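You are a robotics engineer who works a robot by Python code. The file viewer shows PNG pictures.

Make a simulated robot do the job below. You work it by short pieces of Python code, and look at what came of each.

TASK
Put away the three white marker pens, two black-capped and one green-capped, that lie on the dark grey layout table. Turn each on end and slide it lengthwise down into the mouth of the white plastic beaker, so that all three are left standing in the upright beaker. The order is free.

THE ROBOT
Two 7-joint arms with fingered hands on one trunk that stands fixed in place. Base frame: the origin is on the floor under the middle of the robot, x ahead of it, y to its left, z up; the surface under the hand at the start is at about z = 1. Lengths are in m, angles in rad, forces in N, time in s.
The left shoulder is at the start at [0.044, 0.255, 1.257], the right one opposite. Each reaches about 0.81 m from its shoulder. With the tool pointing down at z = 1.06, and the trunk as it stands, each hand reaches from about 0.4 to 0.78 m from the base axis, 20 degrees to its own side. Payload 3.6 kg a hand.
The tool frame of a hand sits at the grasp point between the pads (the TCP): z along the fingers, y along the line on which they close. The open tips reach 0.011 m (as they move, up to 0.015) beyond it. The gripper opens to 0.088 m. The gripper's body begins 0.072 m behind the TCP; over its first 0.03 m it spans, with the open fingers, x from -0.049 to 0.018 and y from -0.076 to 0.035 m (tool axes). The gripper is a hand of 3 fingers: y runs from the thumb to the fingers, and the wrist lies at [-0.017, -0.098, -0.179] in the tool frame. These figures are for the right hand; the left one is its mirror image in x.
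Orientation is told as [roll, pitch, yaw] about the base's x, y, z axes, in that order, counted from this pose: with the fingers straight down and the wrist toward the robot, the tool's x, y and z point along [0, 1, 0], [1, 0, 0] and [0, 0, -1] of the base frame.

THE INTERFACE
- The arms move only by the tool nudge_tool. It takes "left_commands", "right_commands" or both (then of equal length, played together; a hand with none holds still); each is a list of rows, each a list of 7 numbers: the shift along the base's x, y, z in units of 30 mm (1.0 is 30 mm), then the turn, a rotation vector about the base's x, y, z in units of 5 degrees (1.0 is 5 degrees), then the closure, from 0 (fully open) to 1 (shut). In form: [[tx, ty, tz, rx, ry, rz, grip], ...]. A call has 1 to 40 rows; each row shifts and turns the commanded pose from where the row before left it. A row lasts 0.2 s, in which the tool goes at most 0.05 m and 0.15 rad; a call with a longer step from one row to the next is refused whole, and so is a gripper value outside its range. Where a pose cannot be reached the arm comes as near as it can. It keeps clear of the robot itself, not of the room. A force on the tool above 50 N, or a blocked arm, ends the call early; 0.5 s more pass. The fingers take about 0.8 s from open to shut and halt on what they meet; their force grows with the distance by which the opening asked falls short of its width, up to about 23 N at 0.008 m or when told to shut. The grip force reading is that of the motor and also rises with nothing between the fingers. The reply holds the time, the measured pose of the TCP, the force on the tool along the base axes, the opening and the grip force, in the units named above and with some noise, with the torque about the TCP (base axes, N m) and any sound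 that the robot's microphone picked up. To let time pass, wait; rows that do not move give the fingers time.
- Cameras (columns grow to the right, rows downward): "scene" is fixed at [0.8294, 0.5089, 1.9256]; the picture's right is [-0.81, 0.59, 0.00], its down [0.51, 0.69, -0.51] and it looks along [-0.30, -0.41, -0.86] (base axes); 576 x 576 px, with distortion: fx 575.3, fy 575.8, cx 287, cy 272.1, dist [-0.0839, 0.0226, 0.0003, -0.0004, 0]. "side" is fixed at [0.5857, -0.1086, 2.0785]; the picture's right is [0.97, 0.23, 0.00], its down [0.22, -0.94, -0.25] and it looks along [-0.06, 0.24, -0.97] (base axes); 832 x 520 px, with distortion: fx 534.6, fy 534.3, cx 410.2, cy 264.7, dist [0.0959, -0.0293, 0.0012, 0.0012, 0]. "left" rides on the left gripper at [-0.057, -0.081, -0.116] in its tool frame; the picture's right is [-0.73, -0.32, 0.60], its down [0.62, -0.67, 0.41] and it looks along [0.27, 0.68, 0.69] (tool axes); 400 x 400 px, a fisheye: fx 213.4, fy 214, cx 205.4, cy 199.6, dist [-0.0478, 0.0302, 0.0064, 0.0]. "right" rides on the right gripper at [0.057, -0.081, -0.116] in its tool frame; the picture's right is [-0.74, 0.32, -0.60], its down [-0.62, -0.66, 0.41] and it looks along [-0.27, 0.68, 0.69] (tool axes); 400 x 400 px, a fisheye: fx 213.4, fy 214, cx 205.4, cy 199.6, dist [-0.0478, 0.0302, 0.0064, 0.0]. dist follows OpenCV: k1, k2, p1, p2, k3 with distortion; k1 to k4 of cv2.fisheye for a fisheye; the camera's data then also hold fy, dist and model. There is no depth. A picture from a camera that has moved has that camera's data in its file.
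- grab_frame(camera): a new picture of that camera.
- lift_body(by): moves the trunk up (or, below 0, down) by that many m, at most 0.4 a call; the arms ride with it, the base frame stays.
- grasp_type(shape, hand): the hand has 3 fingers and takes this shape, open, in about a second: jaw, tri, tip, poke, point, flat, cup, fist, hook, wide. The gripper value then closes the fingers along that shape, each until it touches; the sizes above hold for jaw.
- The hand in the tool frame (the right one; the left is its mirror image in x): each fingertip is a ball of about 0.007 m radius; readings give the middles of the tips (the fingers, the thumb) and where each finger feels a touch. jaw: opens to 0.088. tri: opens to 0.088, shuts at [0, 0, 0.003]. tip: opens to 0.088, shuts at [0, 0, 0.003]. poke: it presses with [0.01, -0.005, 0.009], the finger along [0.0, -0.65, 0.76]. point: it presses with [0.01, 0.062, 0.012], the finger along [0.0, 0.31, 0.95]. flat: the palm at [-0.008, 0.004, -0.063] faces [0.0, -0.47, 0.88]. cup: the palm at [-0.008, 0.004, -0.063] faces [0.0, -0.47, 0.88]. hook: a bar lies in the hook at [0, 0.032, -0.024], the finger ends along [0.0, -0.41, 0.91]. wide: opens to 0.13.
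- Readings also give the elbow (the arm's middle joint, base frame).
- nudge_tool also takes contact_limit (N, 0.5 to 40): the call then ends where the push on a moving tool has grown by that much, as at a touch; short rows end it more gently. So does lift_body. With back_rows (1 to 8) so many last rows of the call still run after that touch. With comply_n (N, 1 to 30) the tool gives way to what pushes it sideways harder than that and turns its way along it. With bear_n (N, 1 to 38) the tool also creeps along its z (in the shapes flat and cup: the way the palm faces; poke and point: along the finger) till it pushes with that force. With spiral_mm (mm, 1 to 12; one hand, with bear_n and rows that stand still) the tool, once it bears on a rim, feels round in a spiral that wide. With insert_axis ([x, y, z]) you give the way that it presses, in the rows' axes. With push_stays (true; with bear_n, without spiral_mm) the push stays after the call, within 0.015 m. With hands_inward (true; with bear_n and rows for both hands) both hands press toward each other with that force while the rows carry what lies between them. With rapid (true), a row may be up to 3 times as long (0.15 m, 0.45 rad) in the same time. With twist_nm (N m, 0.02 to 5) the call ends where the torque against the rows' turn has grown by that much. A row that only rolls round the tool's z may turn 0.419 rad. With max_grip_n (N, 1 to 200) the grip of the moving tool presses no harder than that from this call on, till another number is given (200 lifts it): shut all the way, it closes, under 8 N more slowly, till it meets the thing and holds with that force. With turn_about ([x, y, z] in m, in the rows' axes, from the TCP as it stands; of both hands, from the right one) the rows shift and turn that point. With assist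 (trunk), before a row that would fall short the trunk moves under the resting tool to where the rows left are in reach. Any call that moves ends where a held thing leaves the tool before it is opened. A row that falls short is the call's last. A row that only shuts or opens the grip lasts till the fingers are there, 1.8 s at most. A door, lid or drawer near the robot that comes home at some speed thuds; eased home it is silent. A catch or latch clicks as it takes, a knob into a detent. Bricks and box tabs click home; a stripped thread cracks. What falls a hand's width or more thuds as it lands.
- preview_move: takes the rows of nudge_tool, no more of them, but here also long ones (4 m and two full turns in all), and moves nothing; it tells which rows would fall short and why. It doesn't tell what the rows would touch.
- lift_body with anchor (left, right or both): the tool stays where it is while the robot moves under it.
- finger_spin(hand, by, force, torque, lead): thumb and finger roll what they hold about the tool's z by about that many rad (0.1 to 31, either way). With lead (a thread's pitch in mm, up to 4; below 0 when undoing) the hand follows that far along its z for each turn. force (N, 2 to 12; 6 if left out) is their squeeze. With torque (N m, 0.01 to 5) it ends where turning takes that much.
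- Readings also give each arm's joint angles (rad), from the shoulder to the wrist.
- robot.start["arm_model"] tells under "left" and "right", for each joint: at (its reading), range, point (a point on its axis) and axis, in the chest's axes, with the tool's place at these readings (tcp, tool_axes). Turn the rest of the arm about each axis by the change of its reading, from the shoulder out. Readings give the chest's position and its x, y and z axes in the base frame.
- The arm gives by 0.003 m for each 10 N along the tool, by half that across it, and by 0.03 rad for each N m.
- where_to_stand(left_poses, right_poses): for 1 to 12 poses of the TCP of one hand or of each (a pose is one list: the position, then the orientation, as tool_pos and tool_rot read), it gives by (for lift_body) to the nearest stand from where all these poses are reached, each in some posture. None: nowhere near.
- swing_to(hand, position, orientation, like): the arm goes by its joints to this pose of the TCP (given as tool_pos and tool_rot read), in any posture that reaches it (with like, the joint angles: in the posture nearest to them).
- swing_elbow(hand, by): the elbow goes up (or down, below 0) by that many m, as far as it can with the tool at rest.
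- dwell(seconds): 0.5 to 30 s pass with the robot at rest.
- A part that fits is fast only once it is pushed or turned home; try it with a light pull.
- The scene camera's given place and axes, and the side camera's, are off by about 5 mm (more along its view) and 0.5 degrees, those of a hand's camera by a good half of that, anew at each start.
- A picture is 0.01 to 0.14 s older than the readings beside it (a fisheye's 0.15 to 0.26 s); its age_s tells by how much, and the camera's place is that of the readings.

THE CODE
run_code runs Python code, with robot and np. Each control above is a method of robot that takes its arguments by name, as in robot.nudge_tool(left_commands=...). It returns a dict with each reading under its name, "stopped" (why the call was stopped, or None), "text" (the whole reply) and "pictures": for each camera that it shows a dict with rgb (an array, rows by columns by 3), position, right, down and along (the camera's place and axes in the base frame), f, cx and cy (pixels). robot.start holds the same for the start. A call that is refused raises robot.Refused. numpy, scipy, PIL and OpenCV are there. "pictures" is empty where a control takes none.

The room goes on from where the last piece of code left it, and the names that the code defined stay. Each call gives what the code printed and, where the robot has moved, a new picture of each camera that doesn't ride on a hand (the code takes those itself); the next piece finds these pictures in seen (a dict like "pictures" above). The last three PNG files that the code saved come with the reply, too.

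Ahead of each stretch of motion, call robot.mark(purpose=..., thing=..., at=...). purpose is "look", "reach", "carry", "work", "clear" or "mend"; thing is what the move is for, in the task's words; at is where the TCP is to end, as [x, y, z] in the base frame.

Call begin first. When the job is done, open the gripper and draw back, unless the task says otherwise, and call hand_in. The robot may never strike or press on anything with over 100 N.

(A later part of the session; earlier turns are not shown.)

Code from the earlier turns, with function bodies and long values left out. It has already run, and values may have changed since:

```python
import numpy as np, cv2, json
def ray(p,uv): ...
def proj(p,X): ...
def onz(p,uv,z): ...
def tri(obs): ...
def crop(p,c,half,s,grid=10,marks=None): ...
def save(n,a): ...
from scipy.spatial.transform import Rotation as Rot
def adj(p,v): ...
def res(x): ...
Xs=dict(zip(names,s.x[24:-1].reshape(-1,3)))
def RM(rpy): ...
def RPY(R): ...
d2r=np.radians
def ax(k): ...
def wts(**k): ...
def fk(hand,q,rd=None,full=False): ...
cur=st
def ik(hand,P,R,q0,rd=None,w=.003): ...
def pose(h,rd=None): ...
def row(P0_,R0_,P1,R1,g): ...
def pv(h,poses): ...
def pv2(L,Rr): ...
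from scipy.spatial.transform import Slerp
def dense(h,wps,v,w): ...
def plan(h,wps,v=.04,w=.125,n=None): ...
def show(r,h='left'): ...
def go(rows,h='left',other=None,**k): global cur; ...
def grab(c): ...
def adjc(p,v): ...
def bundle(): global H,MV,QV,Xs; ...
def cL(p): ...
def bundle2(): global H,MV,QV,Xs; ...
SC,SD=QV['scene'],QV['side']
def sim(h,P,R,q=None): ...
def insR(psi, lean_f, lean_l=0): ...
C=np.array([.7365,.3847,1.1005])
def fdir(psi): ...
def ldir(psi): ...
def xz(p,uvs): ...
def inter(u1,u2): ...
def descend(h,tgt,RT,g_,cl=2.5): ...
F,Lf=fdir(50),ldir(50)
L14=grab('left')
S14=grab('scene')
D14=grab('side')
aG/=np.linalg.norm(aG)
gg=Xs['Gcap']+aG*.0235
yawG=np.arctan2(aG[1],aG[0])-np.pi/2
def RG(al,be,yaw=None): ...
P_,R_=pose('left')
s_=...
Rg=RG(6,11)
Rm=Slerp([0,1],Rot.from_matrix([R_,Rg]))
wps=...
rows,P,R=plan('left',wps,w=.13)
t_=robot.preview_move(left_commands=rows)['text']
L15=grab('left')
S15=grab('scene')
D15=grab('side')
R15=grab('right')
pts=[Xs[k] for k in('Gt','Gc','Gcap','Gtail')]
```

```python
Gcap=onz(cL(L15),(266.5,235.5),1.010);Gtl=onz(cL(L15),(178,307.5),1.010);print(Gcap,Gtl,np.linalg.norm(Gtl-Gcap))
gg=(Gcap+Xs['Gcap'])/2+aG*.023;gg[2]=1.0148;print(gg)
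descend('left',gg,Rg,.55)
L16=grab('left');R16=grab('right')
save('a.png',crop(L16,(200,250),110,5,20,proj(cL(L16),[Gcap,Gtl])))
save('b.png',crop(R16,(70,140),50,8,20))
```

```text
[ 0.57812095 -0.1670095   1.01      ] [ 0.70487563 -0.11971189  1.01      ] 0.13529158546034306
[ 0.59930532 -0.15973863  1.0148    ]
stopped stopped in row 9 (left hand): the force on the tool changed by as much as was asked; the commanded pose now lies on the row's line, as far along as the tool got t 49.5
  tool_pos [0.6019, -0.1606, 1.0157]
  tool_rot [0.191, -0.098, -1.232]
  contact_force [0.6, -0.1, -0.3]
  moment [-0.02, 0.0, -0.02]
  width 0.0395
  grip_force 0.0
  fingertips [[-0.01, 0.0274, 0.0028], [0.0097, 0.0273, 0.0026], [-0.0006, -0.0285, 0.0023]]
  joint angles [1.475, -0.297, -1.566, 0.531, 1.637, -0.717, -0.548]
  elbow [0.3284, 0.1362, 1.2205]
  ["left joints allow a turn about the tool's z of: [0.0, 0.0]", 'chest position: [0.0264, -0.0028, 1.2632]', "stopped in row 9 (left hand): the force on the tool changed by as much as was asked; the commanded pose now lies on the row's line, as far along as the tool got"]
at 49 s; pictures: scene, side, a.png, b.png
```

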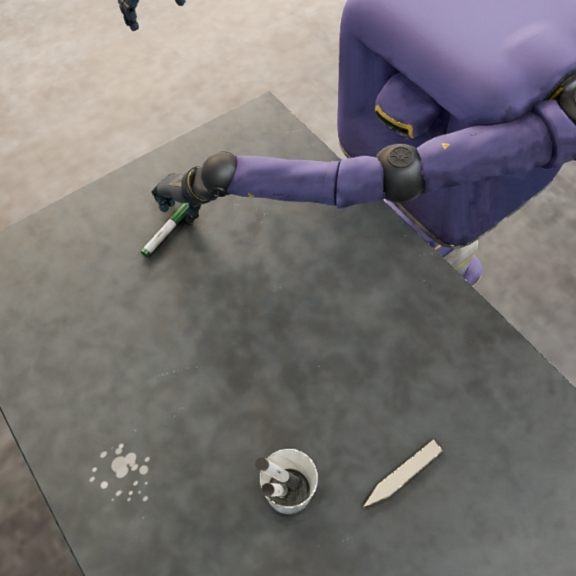

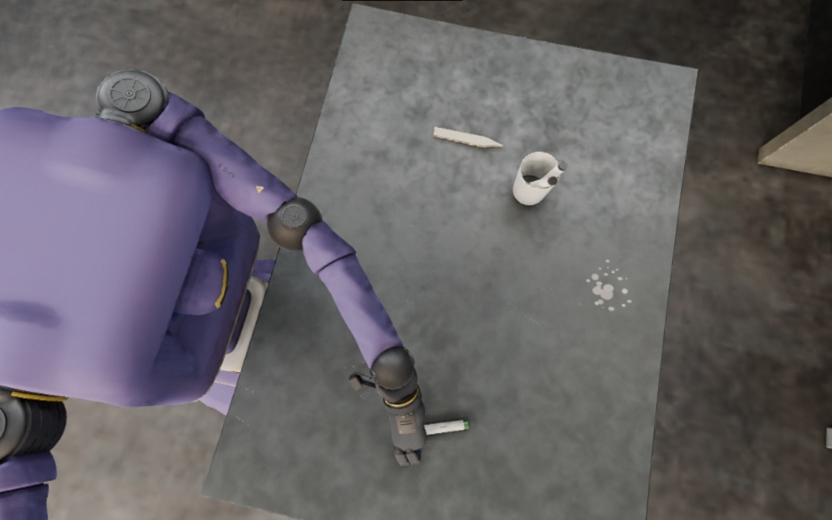

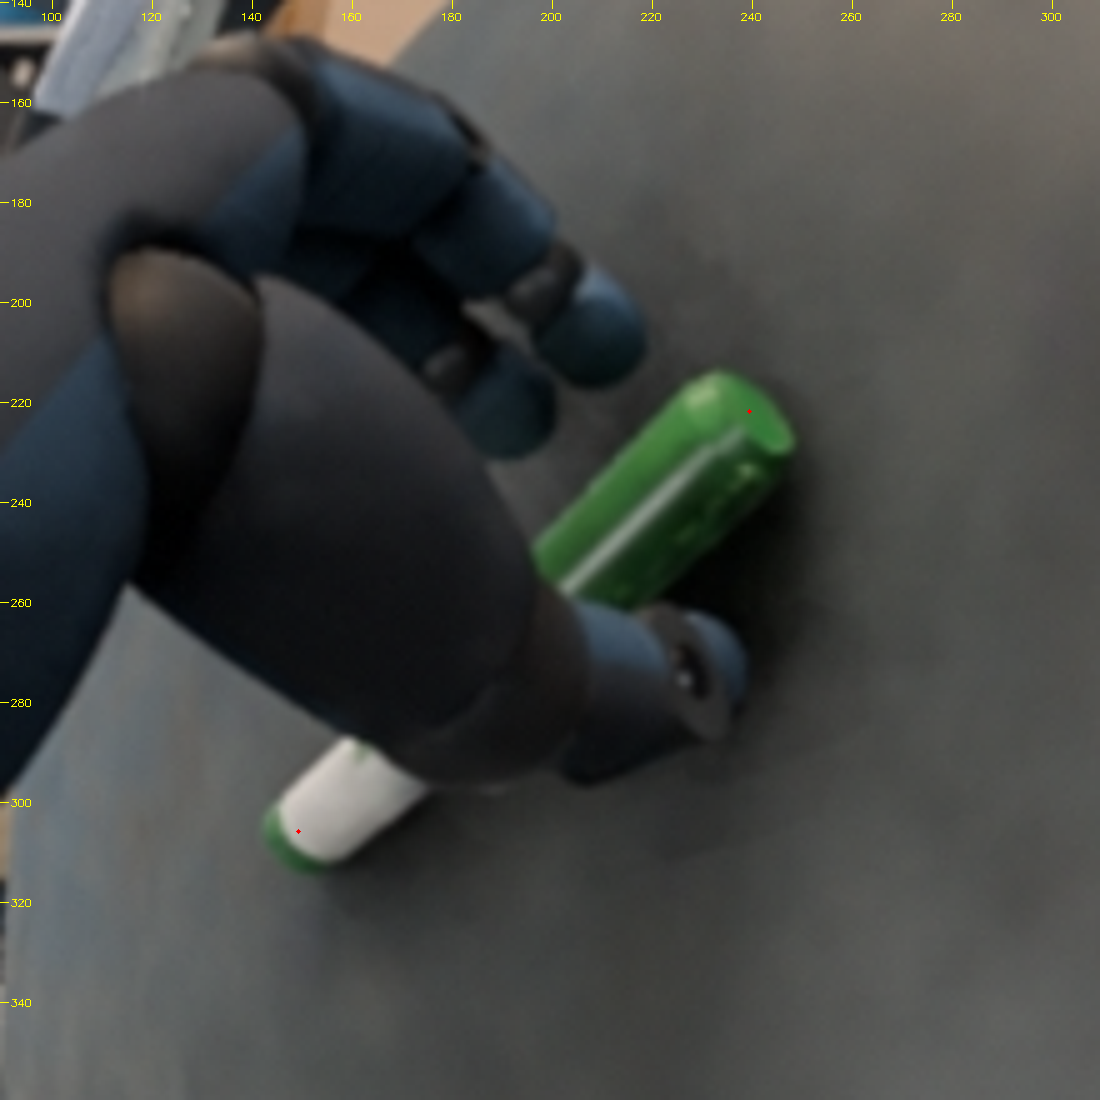

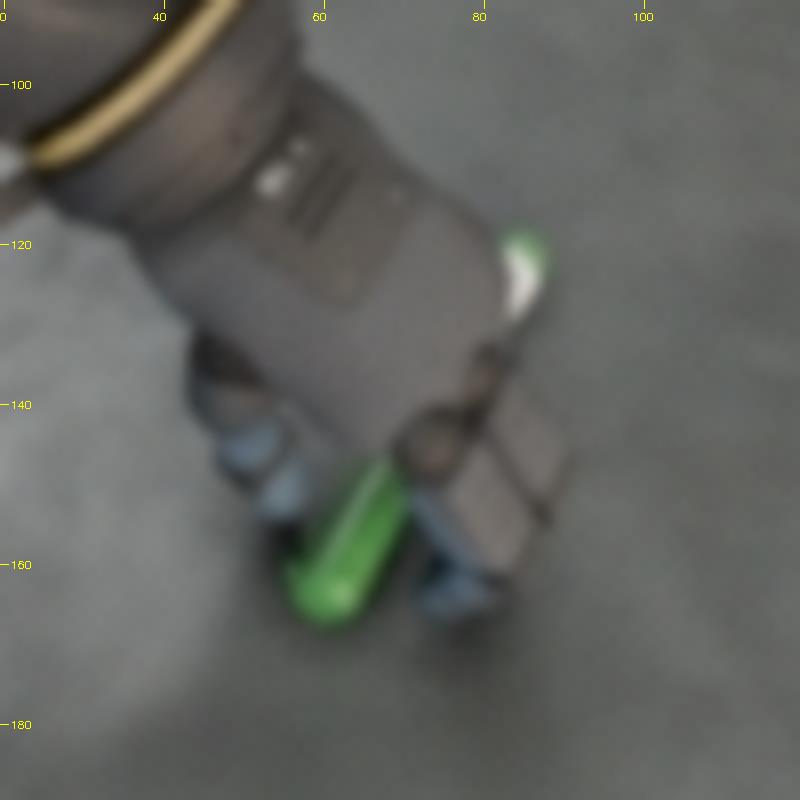

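```python
go([[0,0,0,0,0,0,1.]],max_grip_n=16)
L17=grab('left');R17=grab('right')
save('a.png',crop(L17,(200,250),110,5,20,proj(cL(L17),[Gcap,Gtl])))
save('b.png',crop(R17,(70,140),50,8,20))
```

```text
stopped None t 51.7
  tool_pos [0.6006, -0.1587, 1.0155]
  tool_rot [0.191, -0.098, -1.232]
  contact_force [0.0, 0.1, 0.5]
  moment [0.02, 0.0, 0.0]
  width 0.0131
  grip_force 16.1
  fingertips [[-0.0099, 0.0122, 0.0031], [0.0104, 0.013, 0.0023], [0.0007, -0.0167, 0.0015]]
  joint angles [1.478, -0.274, -1.574, 0.571, 1.627, -0.712, -0.52]
  elbow [0.3315, 0.1433, 1.218]
  ['left_touch: [[-0.01, 0.0084, 0.0034], [0.0092, 0.0074, 0.0049], [0.0001, -0.0119, 0.0031]]', "left joints allow a turn about the tool's z of: [0.0, 0.0]", 'chest position: [0.0264, -0.0026, 1.2632]']
at 52 s; pictures: scene, side, a.png, b.png
```

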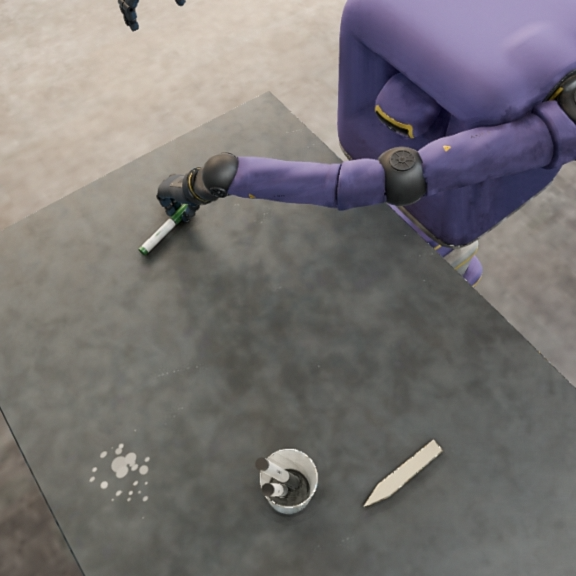

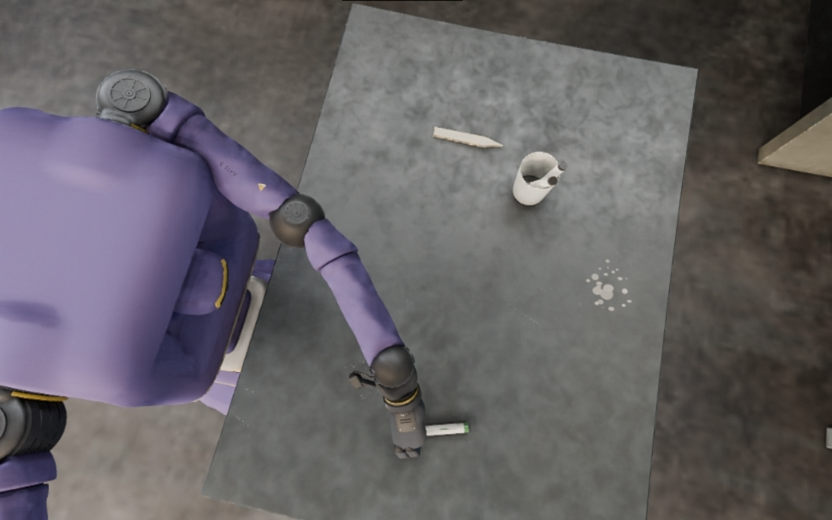

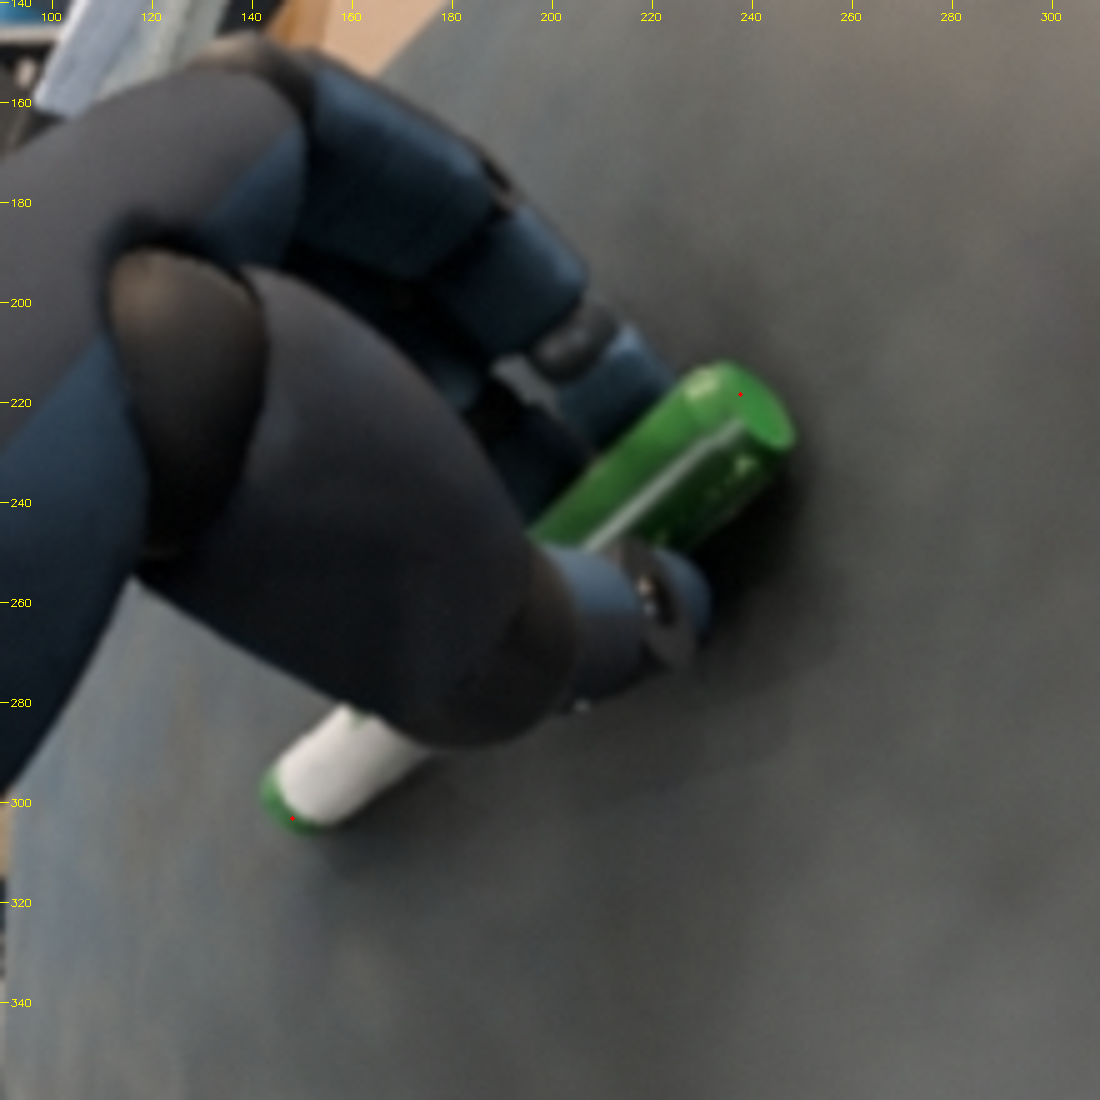

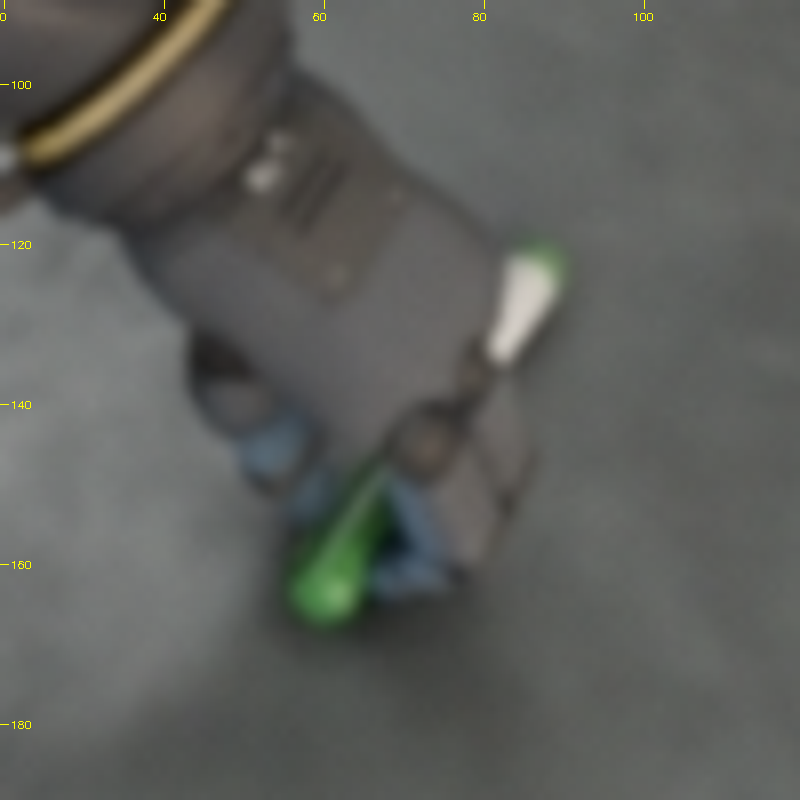

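```python
S17=grab('scene');D17=grab('side')
Pt,Rt=pose('left')
cap=onz(cL(L17),(240.5,221),1.010);tl=onz(cL(L17),(149,298.5),1.010)
capT,tipT=Rt.T@(cap-Pt),Rt.T@(tl-Pt);print(capT,tipT,np.linalg.norm(cap-tl))
def fl(X):return np.round([(X-C)@F,(X-C)@Lf,X[2]],4)
m1t=tri([(SC,(267.3,489)),(SD,(562.5,165))])[0];m2t=tri([(SC,(261.5,463.5)),(SD,(552,180.3))])[0]
m1b=onz(SC,(281.5,490),1.006);m2b=onz(SC,(293.3,483),1.006)
print(fl(m1t),fl(m1b),fl(m2t),fl(m2b),'floor c',fl(onz(SC,(288.5,489),1.004)),fl(onz(SC,(295,499),1.004)))
save('a.png',crop(dict(S17,rgb=np.clip((S17['rgb']/255.)**.6*255,0,255).astype(np.uint8)),(289,481),36,14,5,proj(SC,[m1b,m2b,C*[1,1,0]+[0,0,1.004]+F*-.006+Lf*.0165])))
```

```text
[-0.02562042 -0.00377351  0.00029713] [0.10496635 0.00149322 0.02607438] 0.13321077699721837
[0.0259 0.0231 1.1361] [0.0106 0.0013 1.006 ] [ 0.0368 -0.0103  1.1309] [-0.0067 -0.0103  1.006 ] floor c [ 0.0001 -0.0012  1.004 ] [-0.0107  0.0128  1.004 ]
at 52 s; pictures: a.png
```

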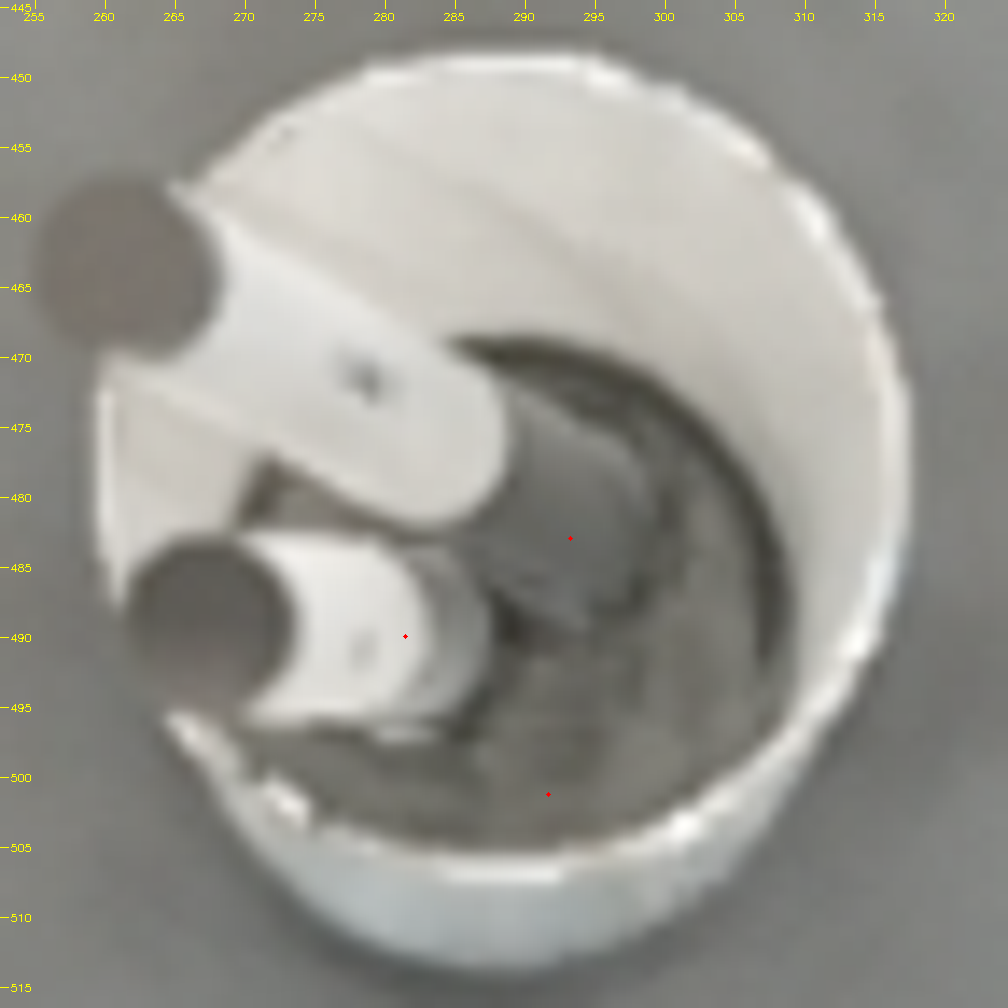

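```python
def alignR(Rn,uT,u):
    a_=Rn@uT;v=np.cross(a_,u);return Rot.from_rotvec(v/np.linalg.norm(v)*np.arccos(a_@u)).as_matrix()@Rn
uT=(capT-tipT)/np.linalg.norm(capT-tipT);tipT=tipT-uT*.002
u=np.array([0,0,1.])+F*np.tan(d2r(-2))+Lf*np.tan(d2r(1.5));u/=np.linalg.norm(u)
RI=alignR(insR(50,10),uT,u);print(RPY(RI))
top=C+[0,0,.028]+F*-.011+Lf*.010-RI@tipT
P_,R_=pose('left');Rm=Slerp([0,1],Rot.from_matrix([R_,RI]))
wps=[(P_+[-.003,.008,.04],R_,1),(np.array([.595,-.04,1.15]),Rm(.16).as_matrix(),1),(np.array([.625,.22,1.235]),Rm(.62).as_matrix(),1),(top+[-.05,-.015,.01],Rm(.9).as_matrix(),1),(top,RI,1)]
rows,P,R=plan('left',wps,w=.125)
tp=P+R@tipT;d=np.linalg.norm(tp[:,:2]-C[:2],axis=1)
print(len(rows),np.c_[tp,d,sim('left',np.r_[P],R)][::2].round(3))
dm=min(np.linalg.norm(tp-m,axis=1).min() for m in(m1t,m2t));print(dm)
t_=robot.preview_move(left_commands=rows)['text'];print(t_)
if 'every row' in t_ and (tp[d<.07,2]>1.12).all() and tp[:,2].min()>1.005 and dm>.03:
    robot.mark(purpose='carry',thing='green-capped marker pen',at=[float(x) for x in top-[0,0,.11]])
    go(rows)
    L18=grab('left');S18=grab('scene');D18=grab('side')
    Pt,Rt=pose('left');pts=[Pt+Rt@tipT,Pt+Rt@capT,C]
    save('a.png',crop(L18,(160,270),110,4,20,proj(cL(L18),pts)))
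    save('b.png',np.hstack([crop(S18,(310,470),60,6,20,proj(SC,pts)),crop(D18,(530,150),60,6,20,proj(SD,pts))]))
```

```text
[-1.41089078  0.06566763  0.87027055]
23 [[ 0.705 -0.124  1.01   0.51   1.477 -0.278 -1.57   0.561  1.632 -0.717 -0.53   0.331  0.137  1.219  0.   ]
 [ 0.702 -0.114  1.053  0.5    1.565 -0.183 -1.579  0.743  1.611 -0.756 -0.388  0.343  0.165  1.243  0.   ]
 [ 0.694 -0.048  1.101  0.435  1.648  0.111 -1.569  1.141  1.535 -0.701 -0.039  0.356  0.256  1.269  0.   ]
 [ 0.685  0.028  1.127  0.36   1.669  0.368 -1.534  1.396  1.479 -0.642  0.195  0.344  0.336  1.276  0.   ]
 [ 0.677  0.092  1.138  0.299  1.649  0.569 -1.49   1.552  1.403 -0.568  0.431  0.321  0.394  1.271  0.   ]
 [ 0.67   0.15   1.144  0.244  1.609  0.736 -1.434  1.646  1.329 -0.502  0.651  0.293  0.439  1.262  0.   ]
 [ 0.665  0.204  1.147  0.194  1.55   0.873 -1.366  1.696  1.25  -0.445  0.874  0.264  0.472  1.252  0.   ]
 [ 0.662  0.255  1.145  0.15   1.472  0.984 -1.284  1.711  1.161 -0.397  1.106  0.237  0.495  1.241  0.   ]
 [ 0.661  0.309  1.142  0.107  1.392  1.077 -1.206  1.681  1.115 -0.35   1.306  0.212  0.513  1.234  0.   ]
 [ 0.669  0.369  1.14   0.069  1.355  1.132 -1.167  1.571  1.178 -0.302  1.411  0.196  0.522  1.232  0.   ]
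 [ 0.687  0.403  1.139  0.052  1.309  1.098 -1.089  1.441  1.089 -0.326  1.635  0.203  0.517  1.225  0.   ]
 [ 0.724  0.402  1.131  0.021  1.274  0.954 -0.988  1.273  0.898 -0.396  1.877  0.236  0.491  1.209  0.   ]]
0.039870799552853796
every row is in reach
left fingertips at the last pose, as now bent (base frame): [[0.743, 0.416, 1.247], [0.741, 0.418, 1.227], [0.722, 0.395, 1.238]]
stopped None t 57.4
  tool_pos [0.733, 0.4089, 1.2372]
  tool_rot [-1.408, 0.067, 0.879]
  contact_force [-0.4, -0.1, 0.1]
  moment [0.03, -0.03, 0.0]
  width 0.0111
  grip_force 11.3
  fingertips [[-0.0099, 0.0122, 0.0031], [0.0098, 0.0116, 0.0027], [0.0002, -0.0168, 0.0029]]
  joint angles [1.311, 0.923, -1.005, 1.246, 0.824, -0.426, 1.981]
  elbow [0.2467, 0.4865, 1.2051]
  ['left_touch: [[-0.0099, 0.0067, 0.005], [0.0089, 0.0067, 0.0071], [-0.0012, -0.0121, 0.0035]]', "left joints allow a turn about the tool's z of: [1.222, -1.222]", 'chest position: [0.0282, 0.0006, 1.2569]']
at 57 s; pictures: scene, side, a.png, b.png
```

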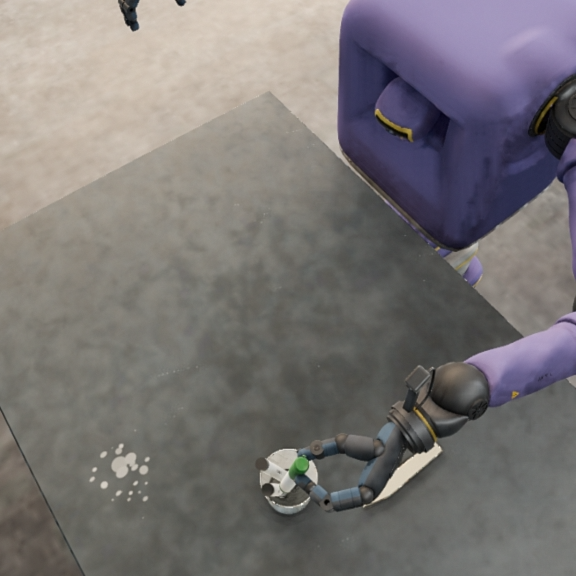

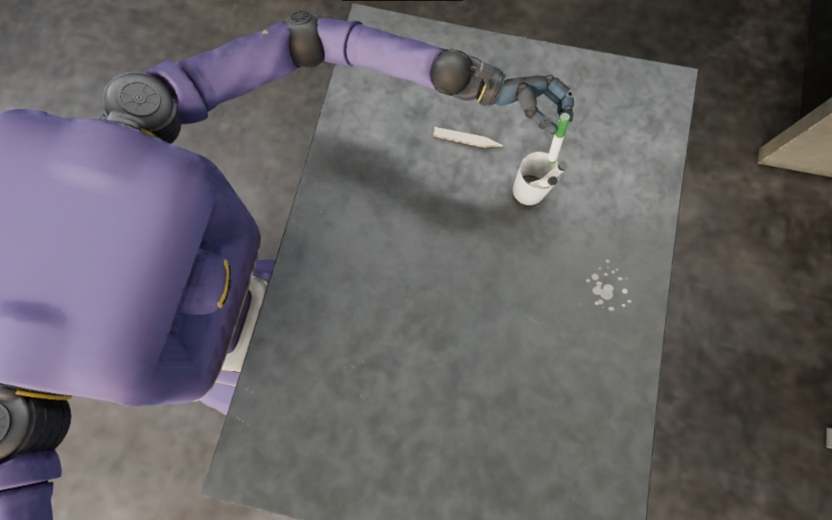

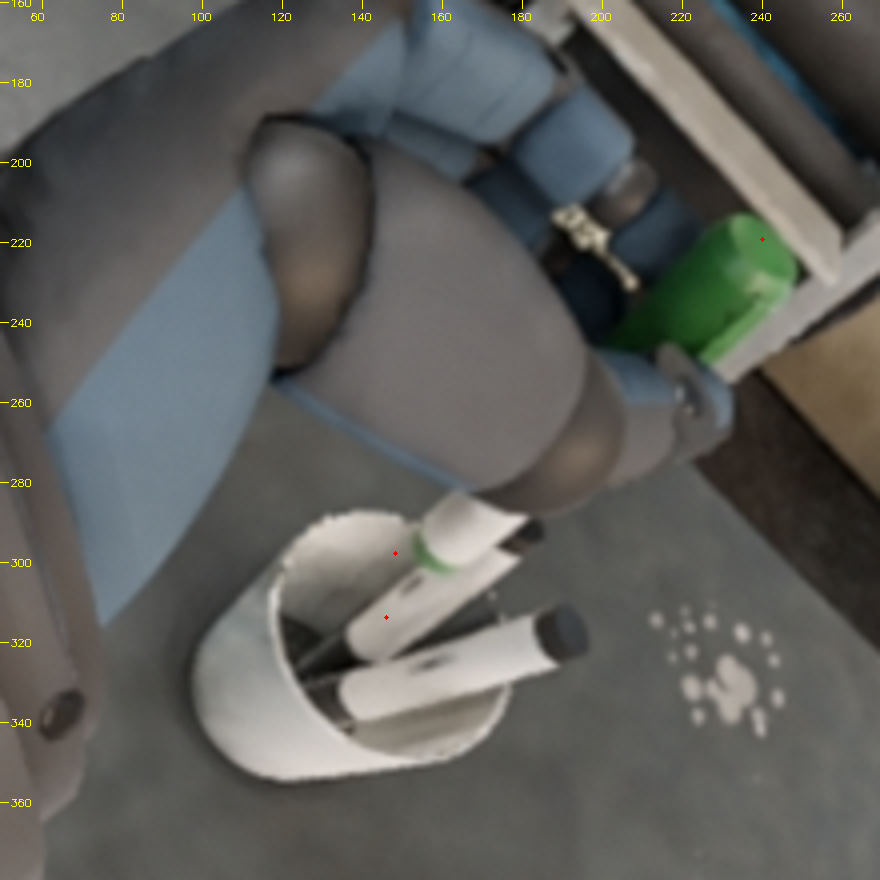

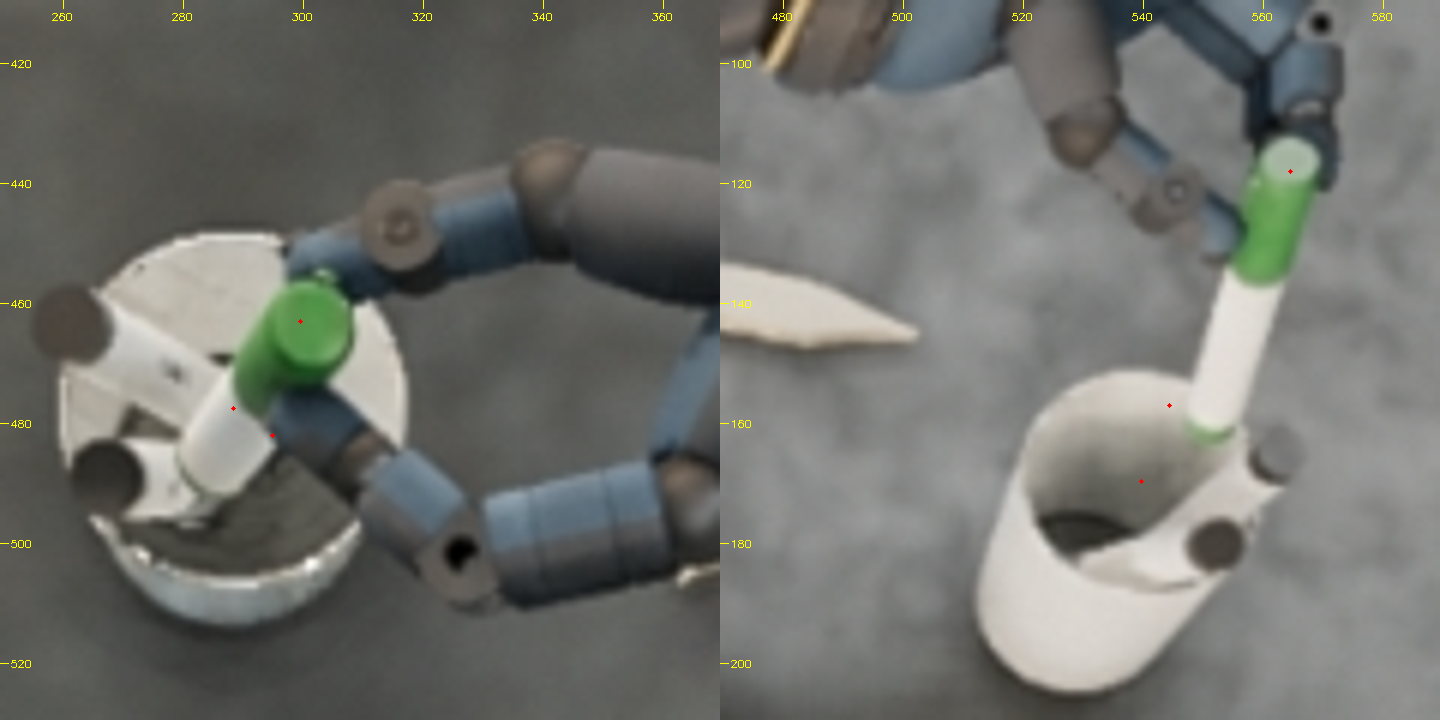

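```python
tl,e1=tri([(SC,(285.5,486)),(SD,(551.3,159.5)),(cL(L18),(158.5,296.5))])
cap,e2=tri([(SC,(301.5,463.5)),(SD,(564.5,116)),(cL(L18),(240.5,221.5))])
print(fl(tl),e1,fl(cap),e2,np.linalg.norm(tl-cap))
capT,tipT=Rt.T@(cap-Pt),Rt.T@(tl-Pt);print(capT,tipT)
uT=(capT-tipT)/np.linalg.norm(capT-tipT);print(np.degrees(np.arctan2(-uT[2],-uT[0])))
```

```text
[0.003  0.0154 1.1286] [[-0.2, -0.9], [-0.7, 0.7], [-0.6, -2.4]] [-0.0157  0.014   1.2636] [[-0.2, -0.6], [-0.6, 1.1], [-1.0, -3.5]] 0.13634197135437928
[-0.0262646  -0.00404066 -0.00177706] [0.10356768 0.00627947 0.03854919]
17.254933166206463
at 57 s; pictures: none, as the robot has not moved
```

```python
u=np.array([0,0,1.])+F*np.tan(d2r(-2.5))+Lf*np.tan(d2r(1));u/=np.linalg.norm(u)
RI=alignR(Rt,uT,u);print(RPY(RI))
def tcp_for(f,l,z):return np.array([C[0],C[1],z])+F*f+Lf*l-RI@tipT
fin=tcp_for(-.0115,.0115,1.017);print(fin,fl(fin))
rows,P,R=plan('left',[(tcp_for(-.011,.011,1.103),RI,1),(fin+[0,0,.018],RI,1)],v=.02,w=.06)
t_=robot.preview_move(left_commands=rows)['text'];print(t_)
go(rows)
P,R=pose('left');d=fin-P
if cur['stopped'] is None and 'left_touch' in cur['text']:
    go([[float(x) for x in [*(d*s_/.03),0,0,0,1.]] for s_ in(.28,.28,.28,.16)],contact_limit=3)
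L19=grab('left');S19=grab('scene');D19=grab('side')
save('a.png',crop(L19,(170,260),110,4,20))
save('b.png',np.hstack([crop(S19,(310,475),60,6,20),crop(D19,(530,160),60,6,20)]))
```

```text
[-1.3131961   0.09377391  0.88376745]
[0.72922717 0.41093757 1.12707601] [-0.0224  0.0154  1.1271]
every row is in reach
left fingertips at the last pose, as now bent (base frame): [[0.74, 0.418, 1.154], [0.735, 0.42, 1.135], [0.719, 0.396, 1.147]]
stopped None t 59.4
  tool_pos [0.7281, 0.4126, 1.1468]
  tool_rot [-1.316, 0.088, 0.88]
  contact_force [0.8, -1.1, 0.4]
  moment [0.02, 0.01, 0.02]
  width 0.0111
  grip_force 11.5
  fingertips [[-0.0099, 0.0122, 0.0031], [0.0098, 0.0116, 0.0027], [0.0002, -0.0168, 0.0029]]
  joint angles [1.168, 0.909, -1.005, 1.211, 0.78, -0.361, 1.965]
  elbow [0.2421, 0.4858, 1.176]
  ['left_touch: [[-0.0106, 0.0071, 0.0053], [0.009, 0.0069, 0.0054], [-0.0012, -0.0127, 0.0036]]', "left joints allow a turn about the tool's z of: [1.222, -1.222]", 'chest position: [0.0281, 0.0006, 1.2569]']
stopped None t 60.7
  tool_pos [0.73, 0.4096, 1.1275]
  tool_rot [-1.312, 0.087, 0.88]
  contact_force [-0.2, -0.2, -0.5]
  moment [-0.04, -0.02, 0.06]
  width 0.0111
  grip_force 11.2
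  fingertips [[-0.0099, 0.0122, 0.0031], [0.0098, 0.0116, 0.0027], [0.0002, -0.0168, 0.0029]]
  joint angles [1.15, 0.894, -1.033, 1.185, 0.728, -0.321, 2.019]
  elbow [0.2416, 0.4801, 1.1713]
  ['left_touch: [[-0.0101, 0.0072, 0.0048], [0.0084, 0.0071, 0.0051], [-0.0011, -0.0116, 0.0041]]', "left joints allow a turn about the tool's z of: [1.047, -1.396]", 'chest position: [0.0286, 0.0002, 1.2583]']
at 61 s; pictures: scene, side, a.png, b.png
```

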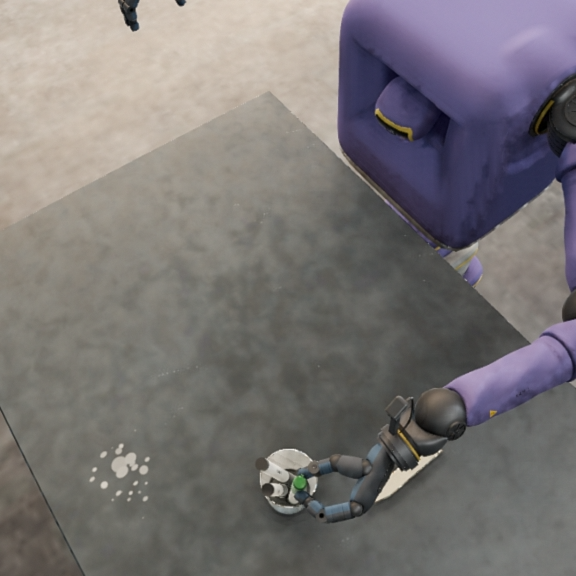

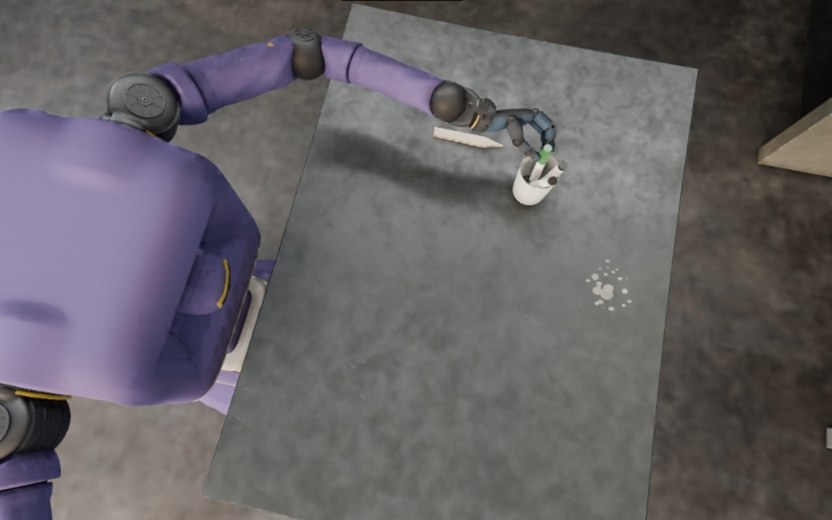

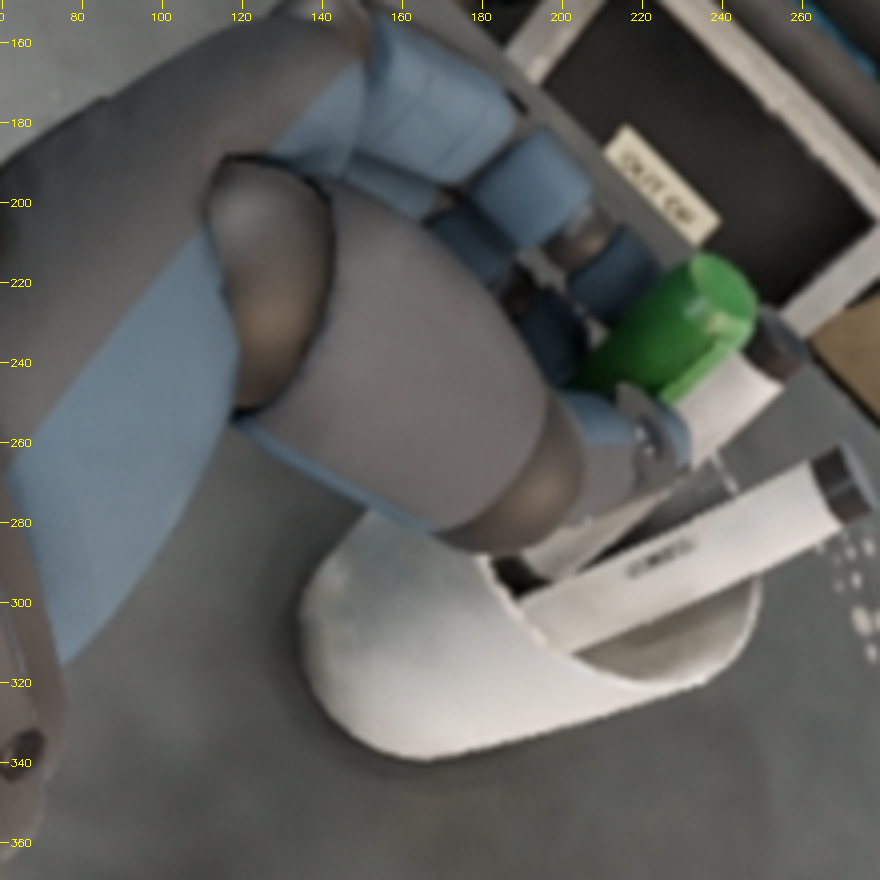

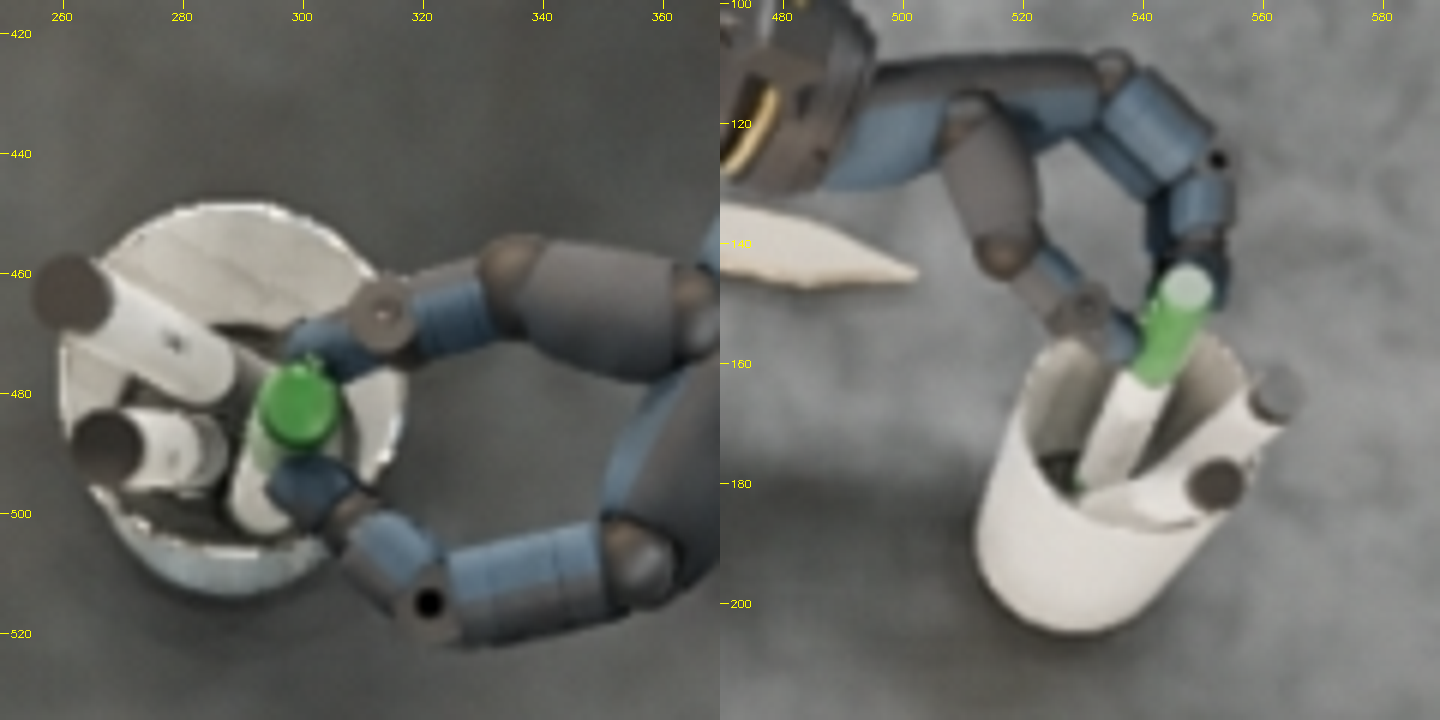

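```python
robot.mark(purpose='clear',thing='green-capped marker pen',at=[float(x) for x in pose('left')[0]])
go([[0,0,0,0,0,0,.52]])
L20=grab('left');S20=grab('scene');D20=grab('side')
save('a.png',crop(L20,(170,260),110,4,20))
save('b.png',np.hstack([crop(S20,(310,475),60,6,20),crop(D20,(530,160),60,6,20)]))
```

```text
stopped None t 62.0
  tool_pos [0.7301, 0.4095, 1.1276]
  tool_rot [-1.312, 0.087, 0.88]
  contact_force [0.3, 0.4, 0.3]
  moment [-0.01, 0.0, 0.0]
  width 0.0423
  grip_force 0.1
  fingertips [[-0.0103, 0.0291, 0.0038], [0.0103, 0.0286, 0.0038], [0.0003, -0.0295, 0.0029]]
  joint angles [1.15, 0.894, -1.033, 1.185, 0.728, -0.321, 2.018]
  elbow [0.2416, 0.4801, 1.1713]
  ["left joints allow a turn about the tool's z of: [1.047, -1.396]", 'chest position: [0.0286, 0.0002, 1.2583]']
at 62 s; pictures: scene, side, a.png, b.png
```

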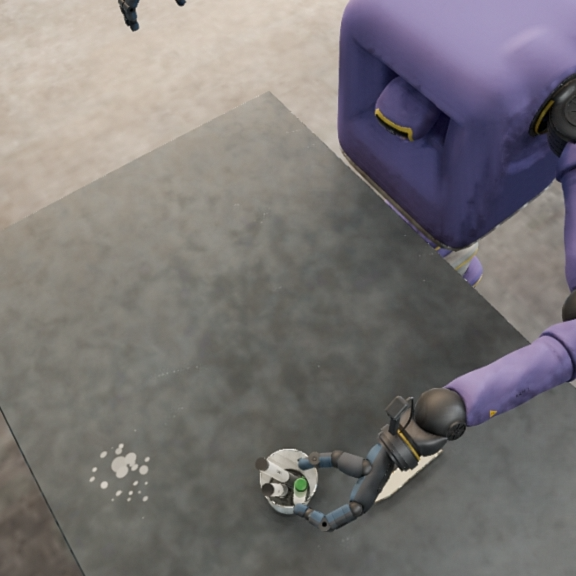

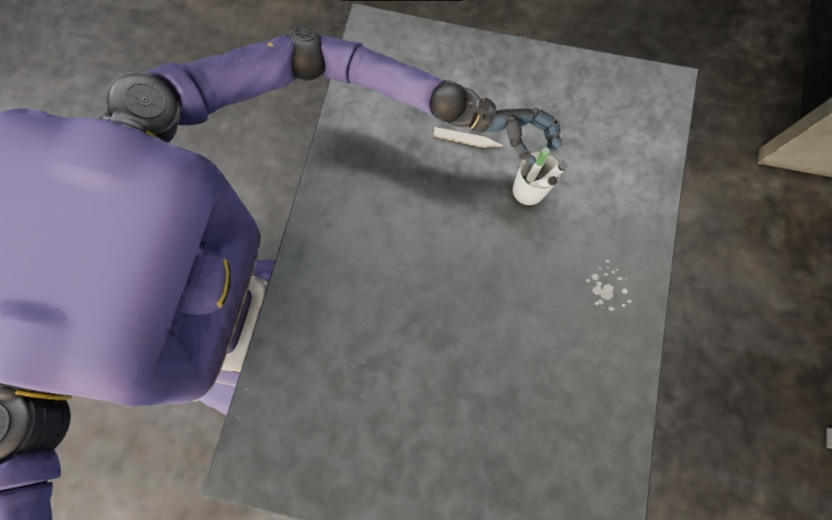

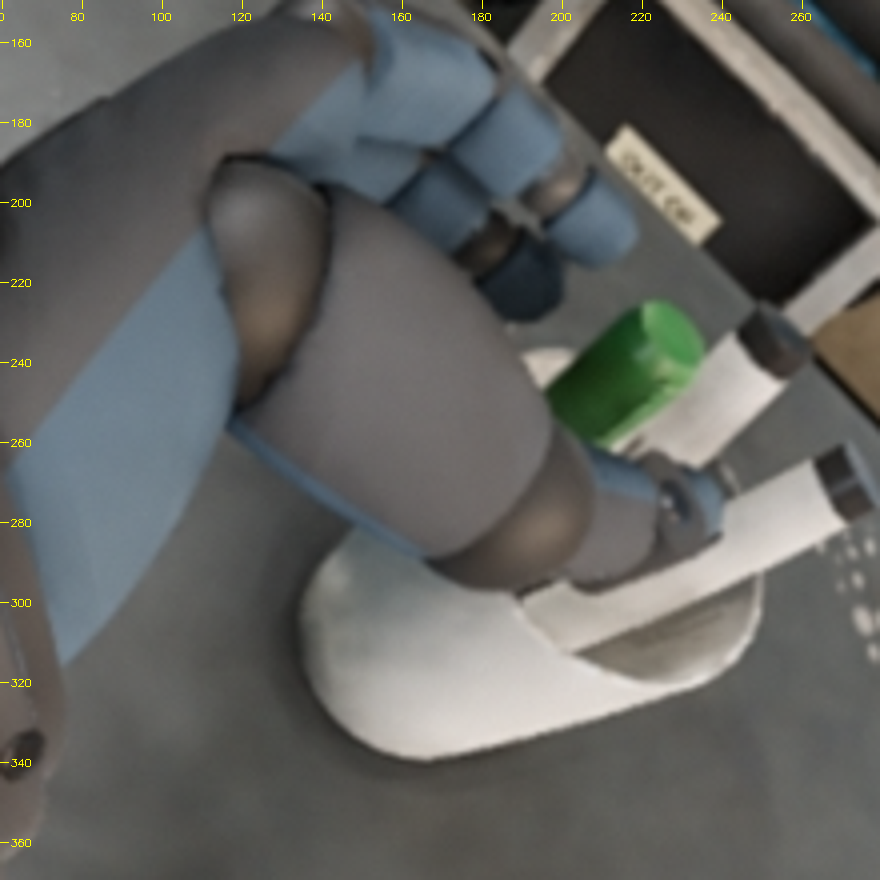

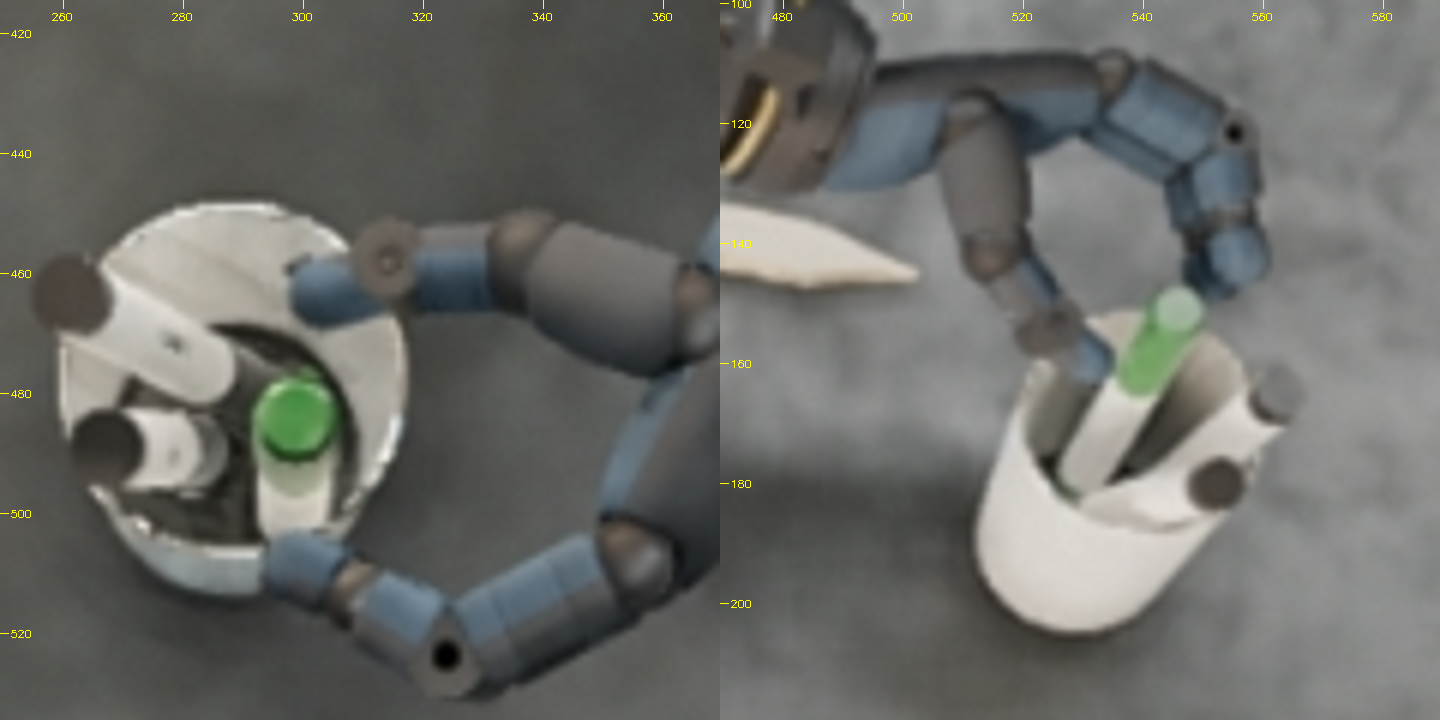

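```python
P_,R_=pose('left')
end=np.array([.59,.44,1.27])
rows,P,R=plan('left',[(P_+[-.008,.007,.06],R_,.48),(end,R_,0.)],v=.035)
t_=robot.preview_move(left_commands=rows)['text'];print(t_)
if 'every row' in t_:
    robot.mark(purpose='clear',thing='white plastic beaker with the three marker pens',at=[float(x) for x in end])
    go(rows)
L21=grab('left');S21=grab('scene');D21=grab('side')
save('a.png',crop(L21,(200,290),110,4,20))
save('b.png',np.hstack([crop(S21,(289,481),45,8,10),crop(D21,(537,175),45,8,10)]))
```

```text
every row is in reach
left fingertips at the last pose, as now bent (base frame): [[0.613, 0.459, 1.275], [0.608, 0.461, 1.255], [0.573, 0.416, 1.271]]
stopped None t 64.5
  tool_pos [0.5881, 0.4395, 1.2709]
  tool_rot [-1.313, 0.091, 0.879]
  contact_force [0.6, 0.6, 0.8]
  moment [0.0, 0.05, 0.01]
  width 0.0857
  grip_force 0.0
  fingertips [[-0.0095, 0.0516, 0.0041], [0.0095, 0.0507, 0.0042], [0.0007, -0.0517, 0.0011]]
  joint angles [1.237, 1.415, -0.962, 1.822, 0.941, -0.59, 2.117]
  elbow [0.1153, 0.5564, 1.2485]
  ["left joints allow a turn about the tool's z of: [2.793, -2.618]", 'chest position: [0.0272, -0.0002, 1.259]']
at 65 s; pictures: scene, side, a.png, b.png
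```

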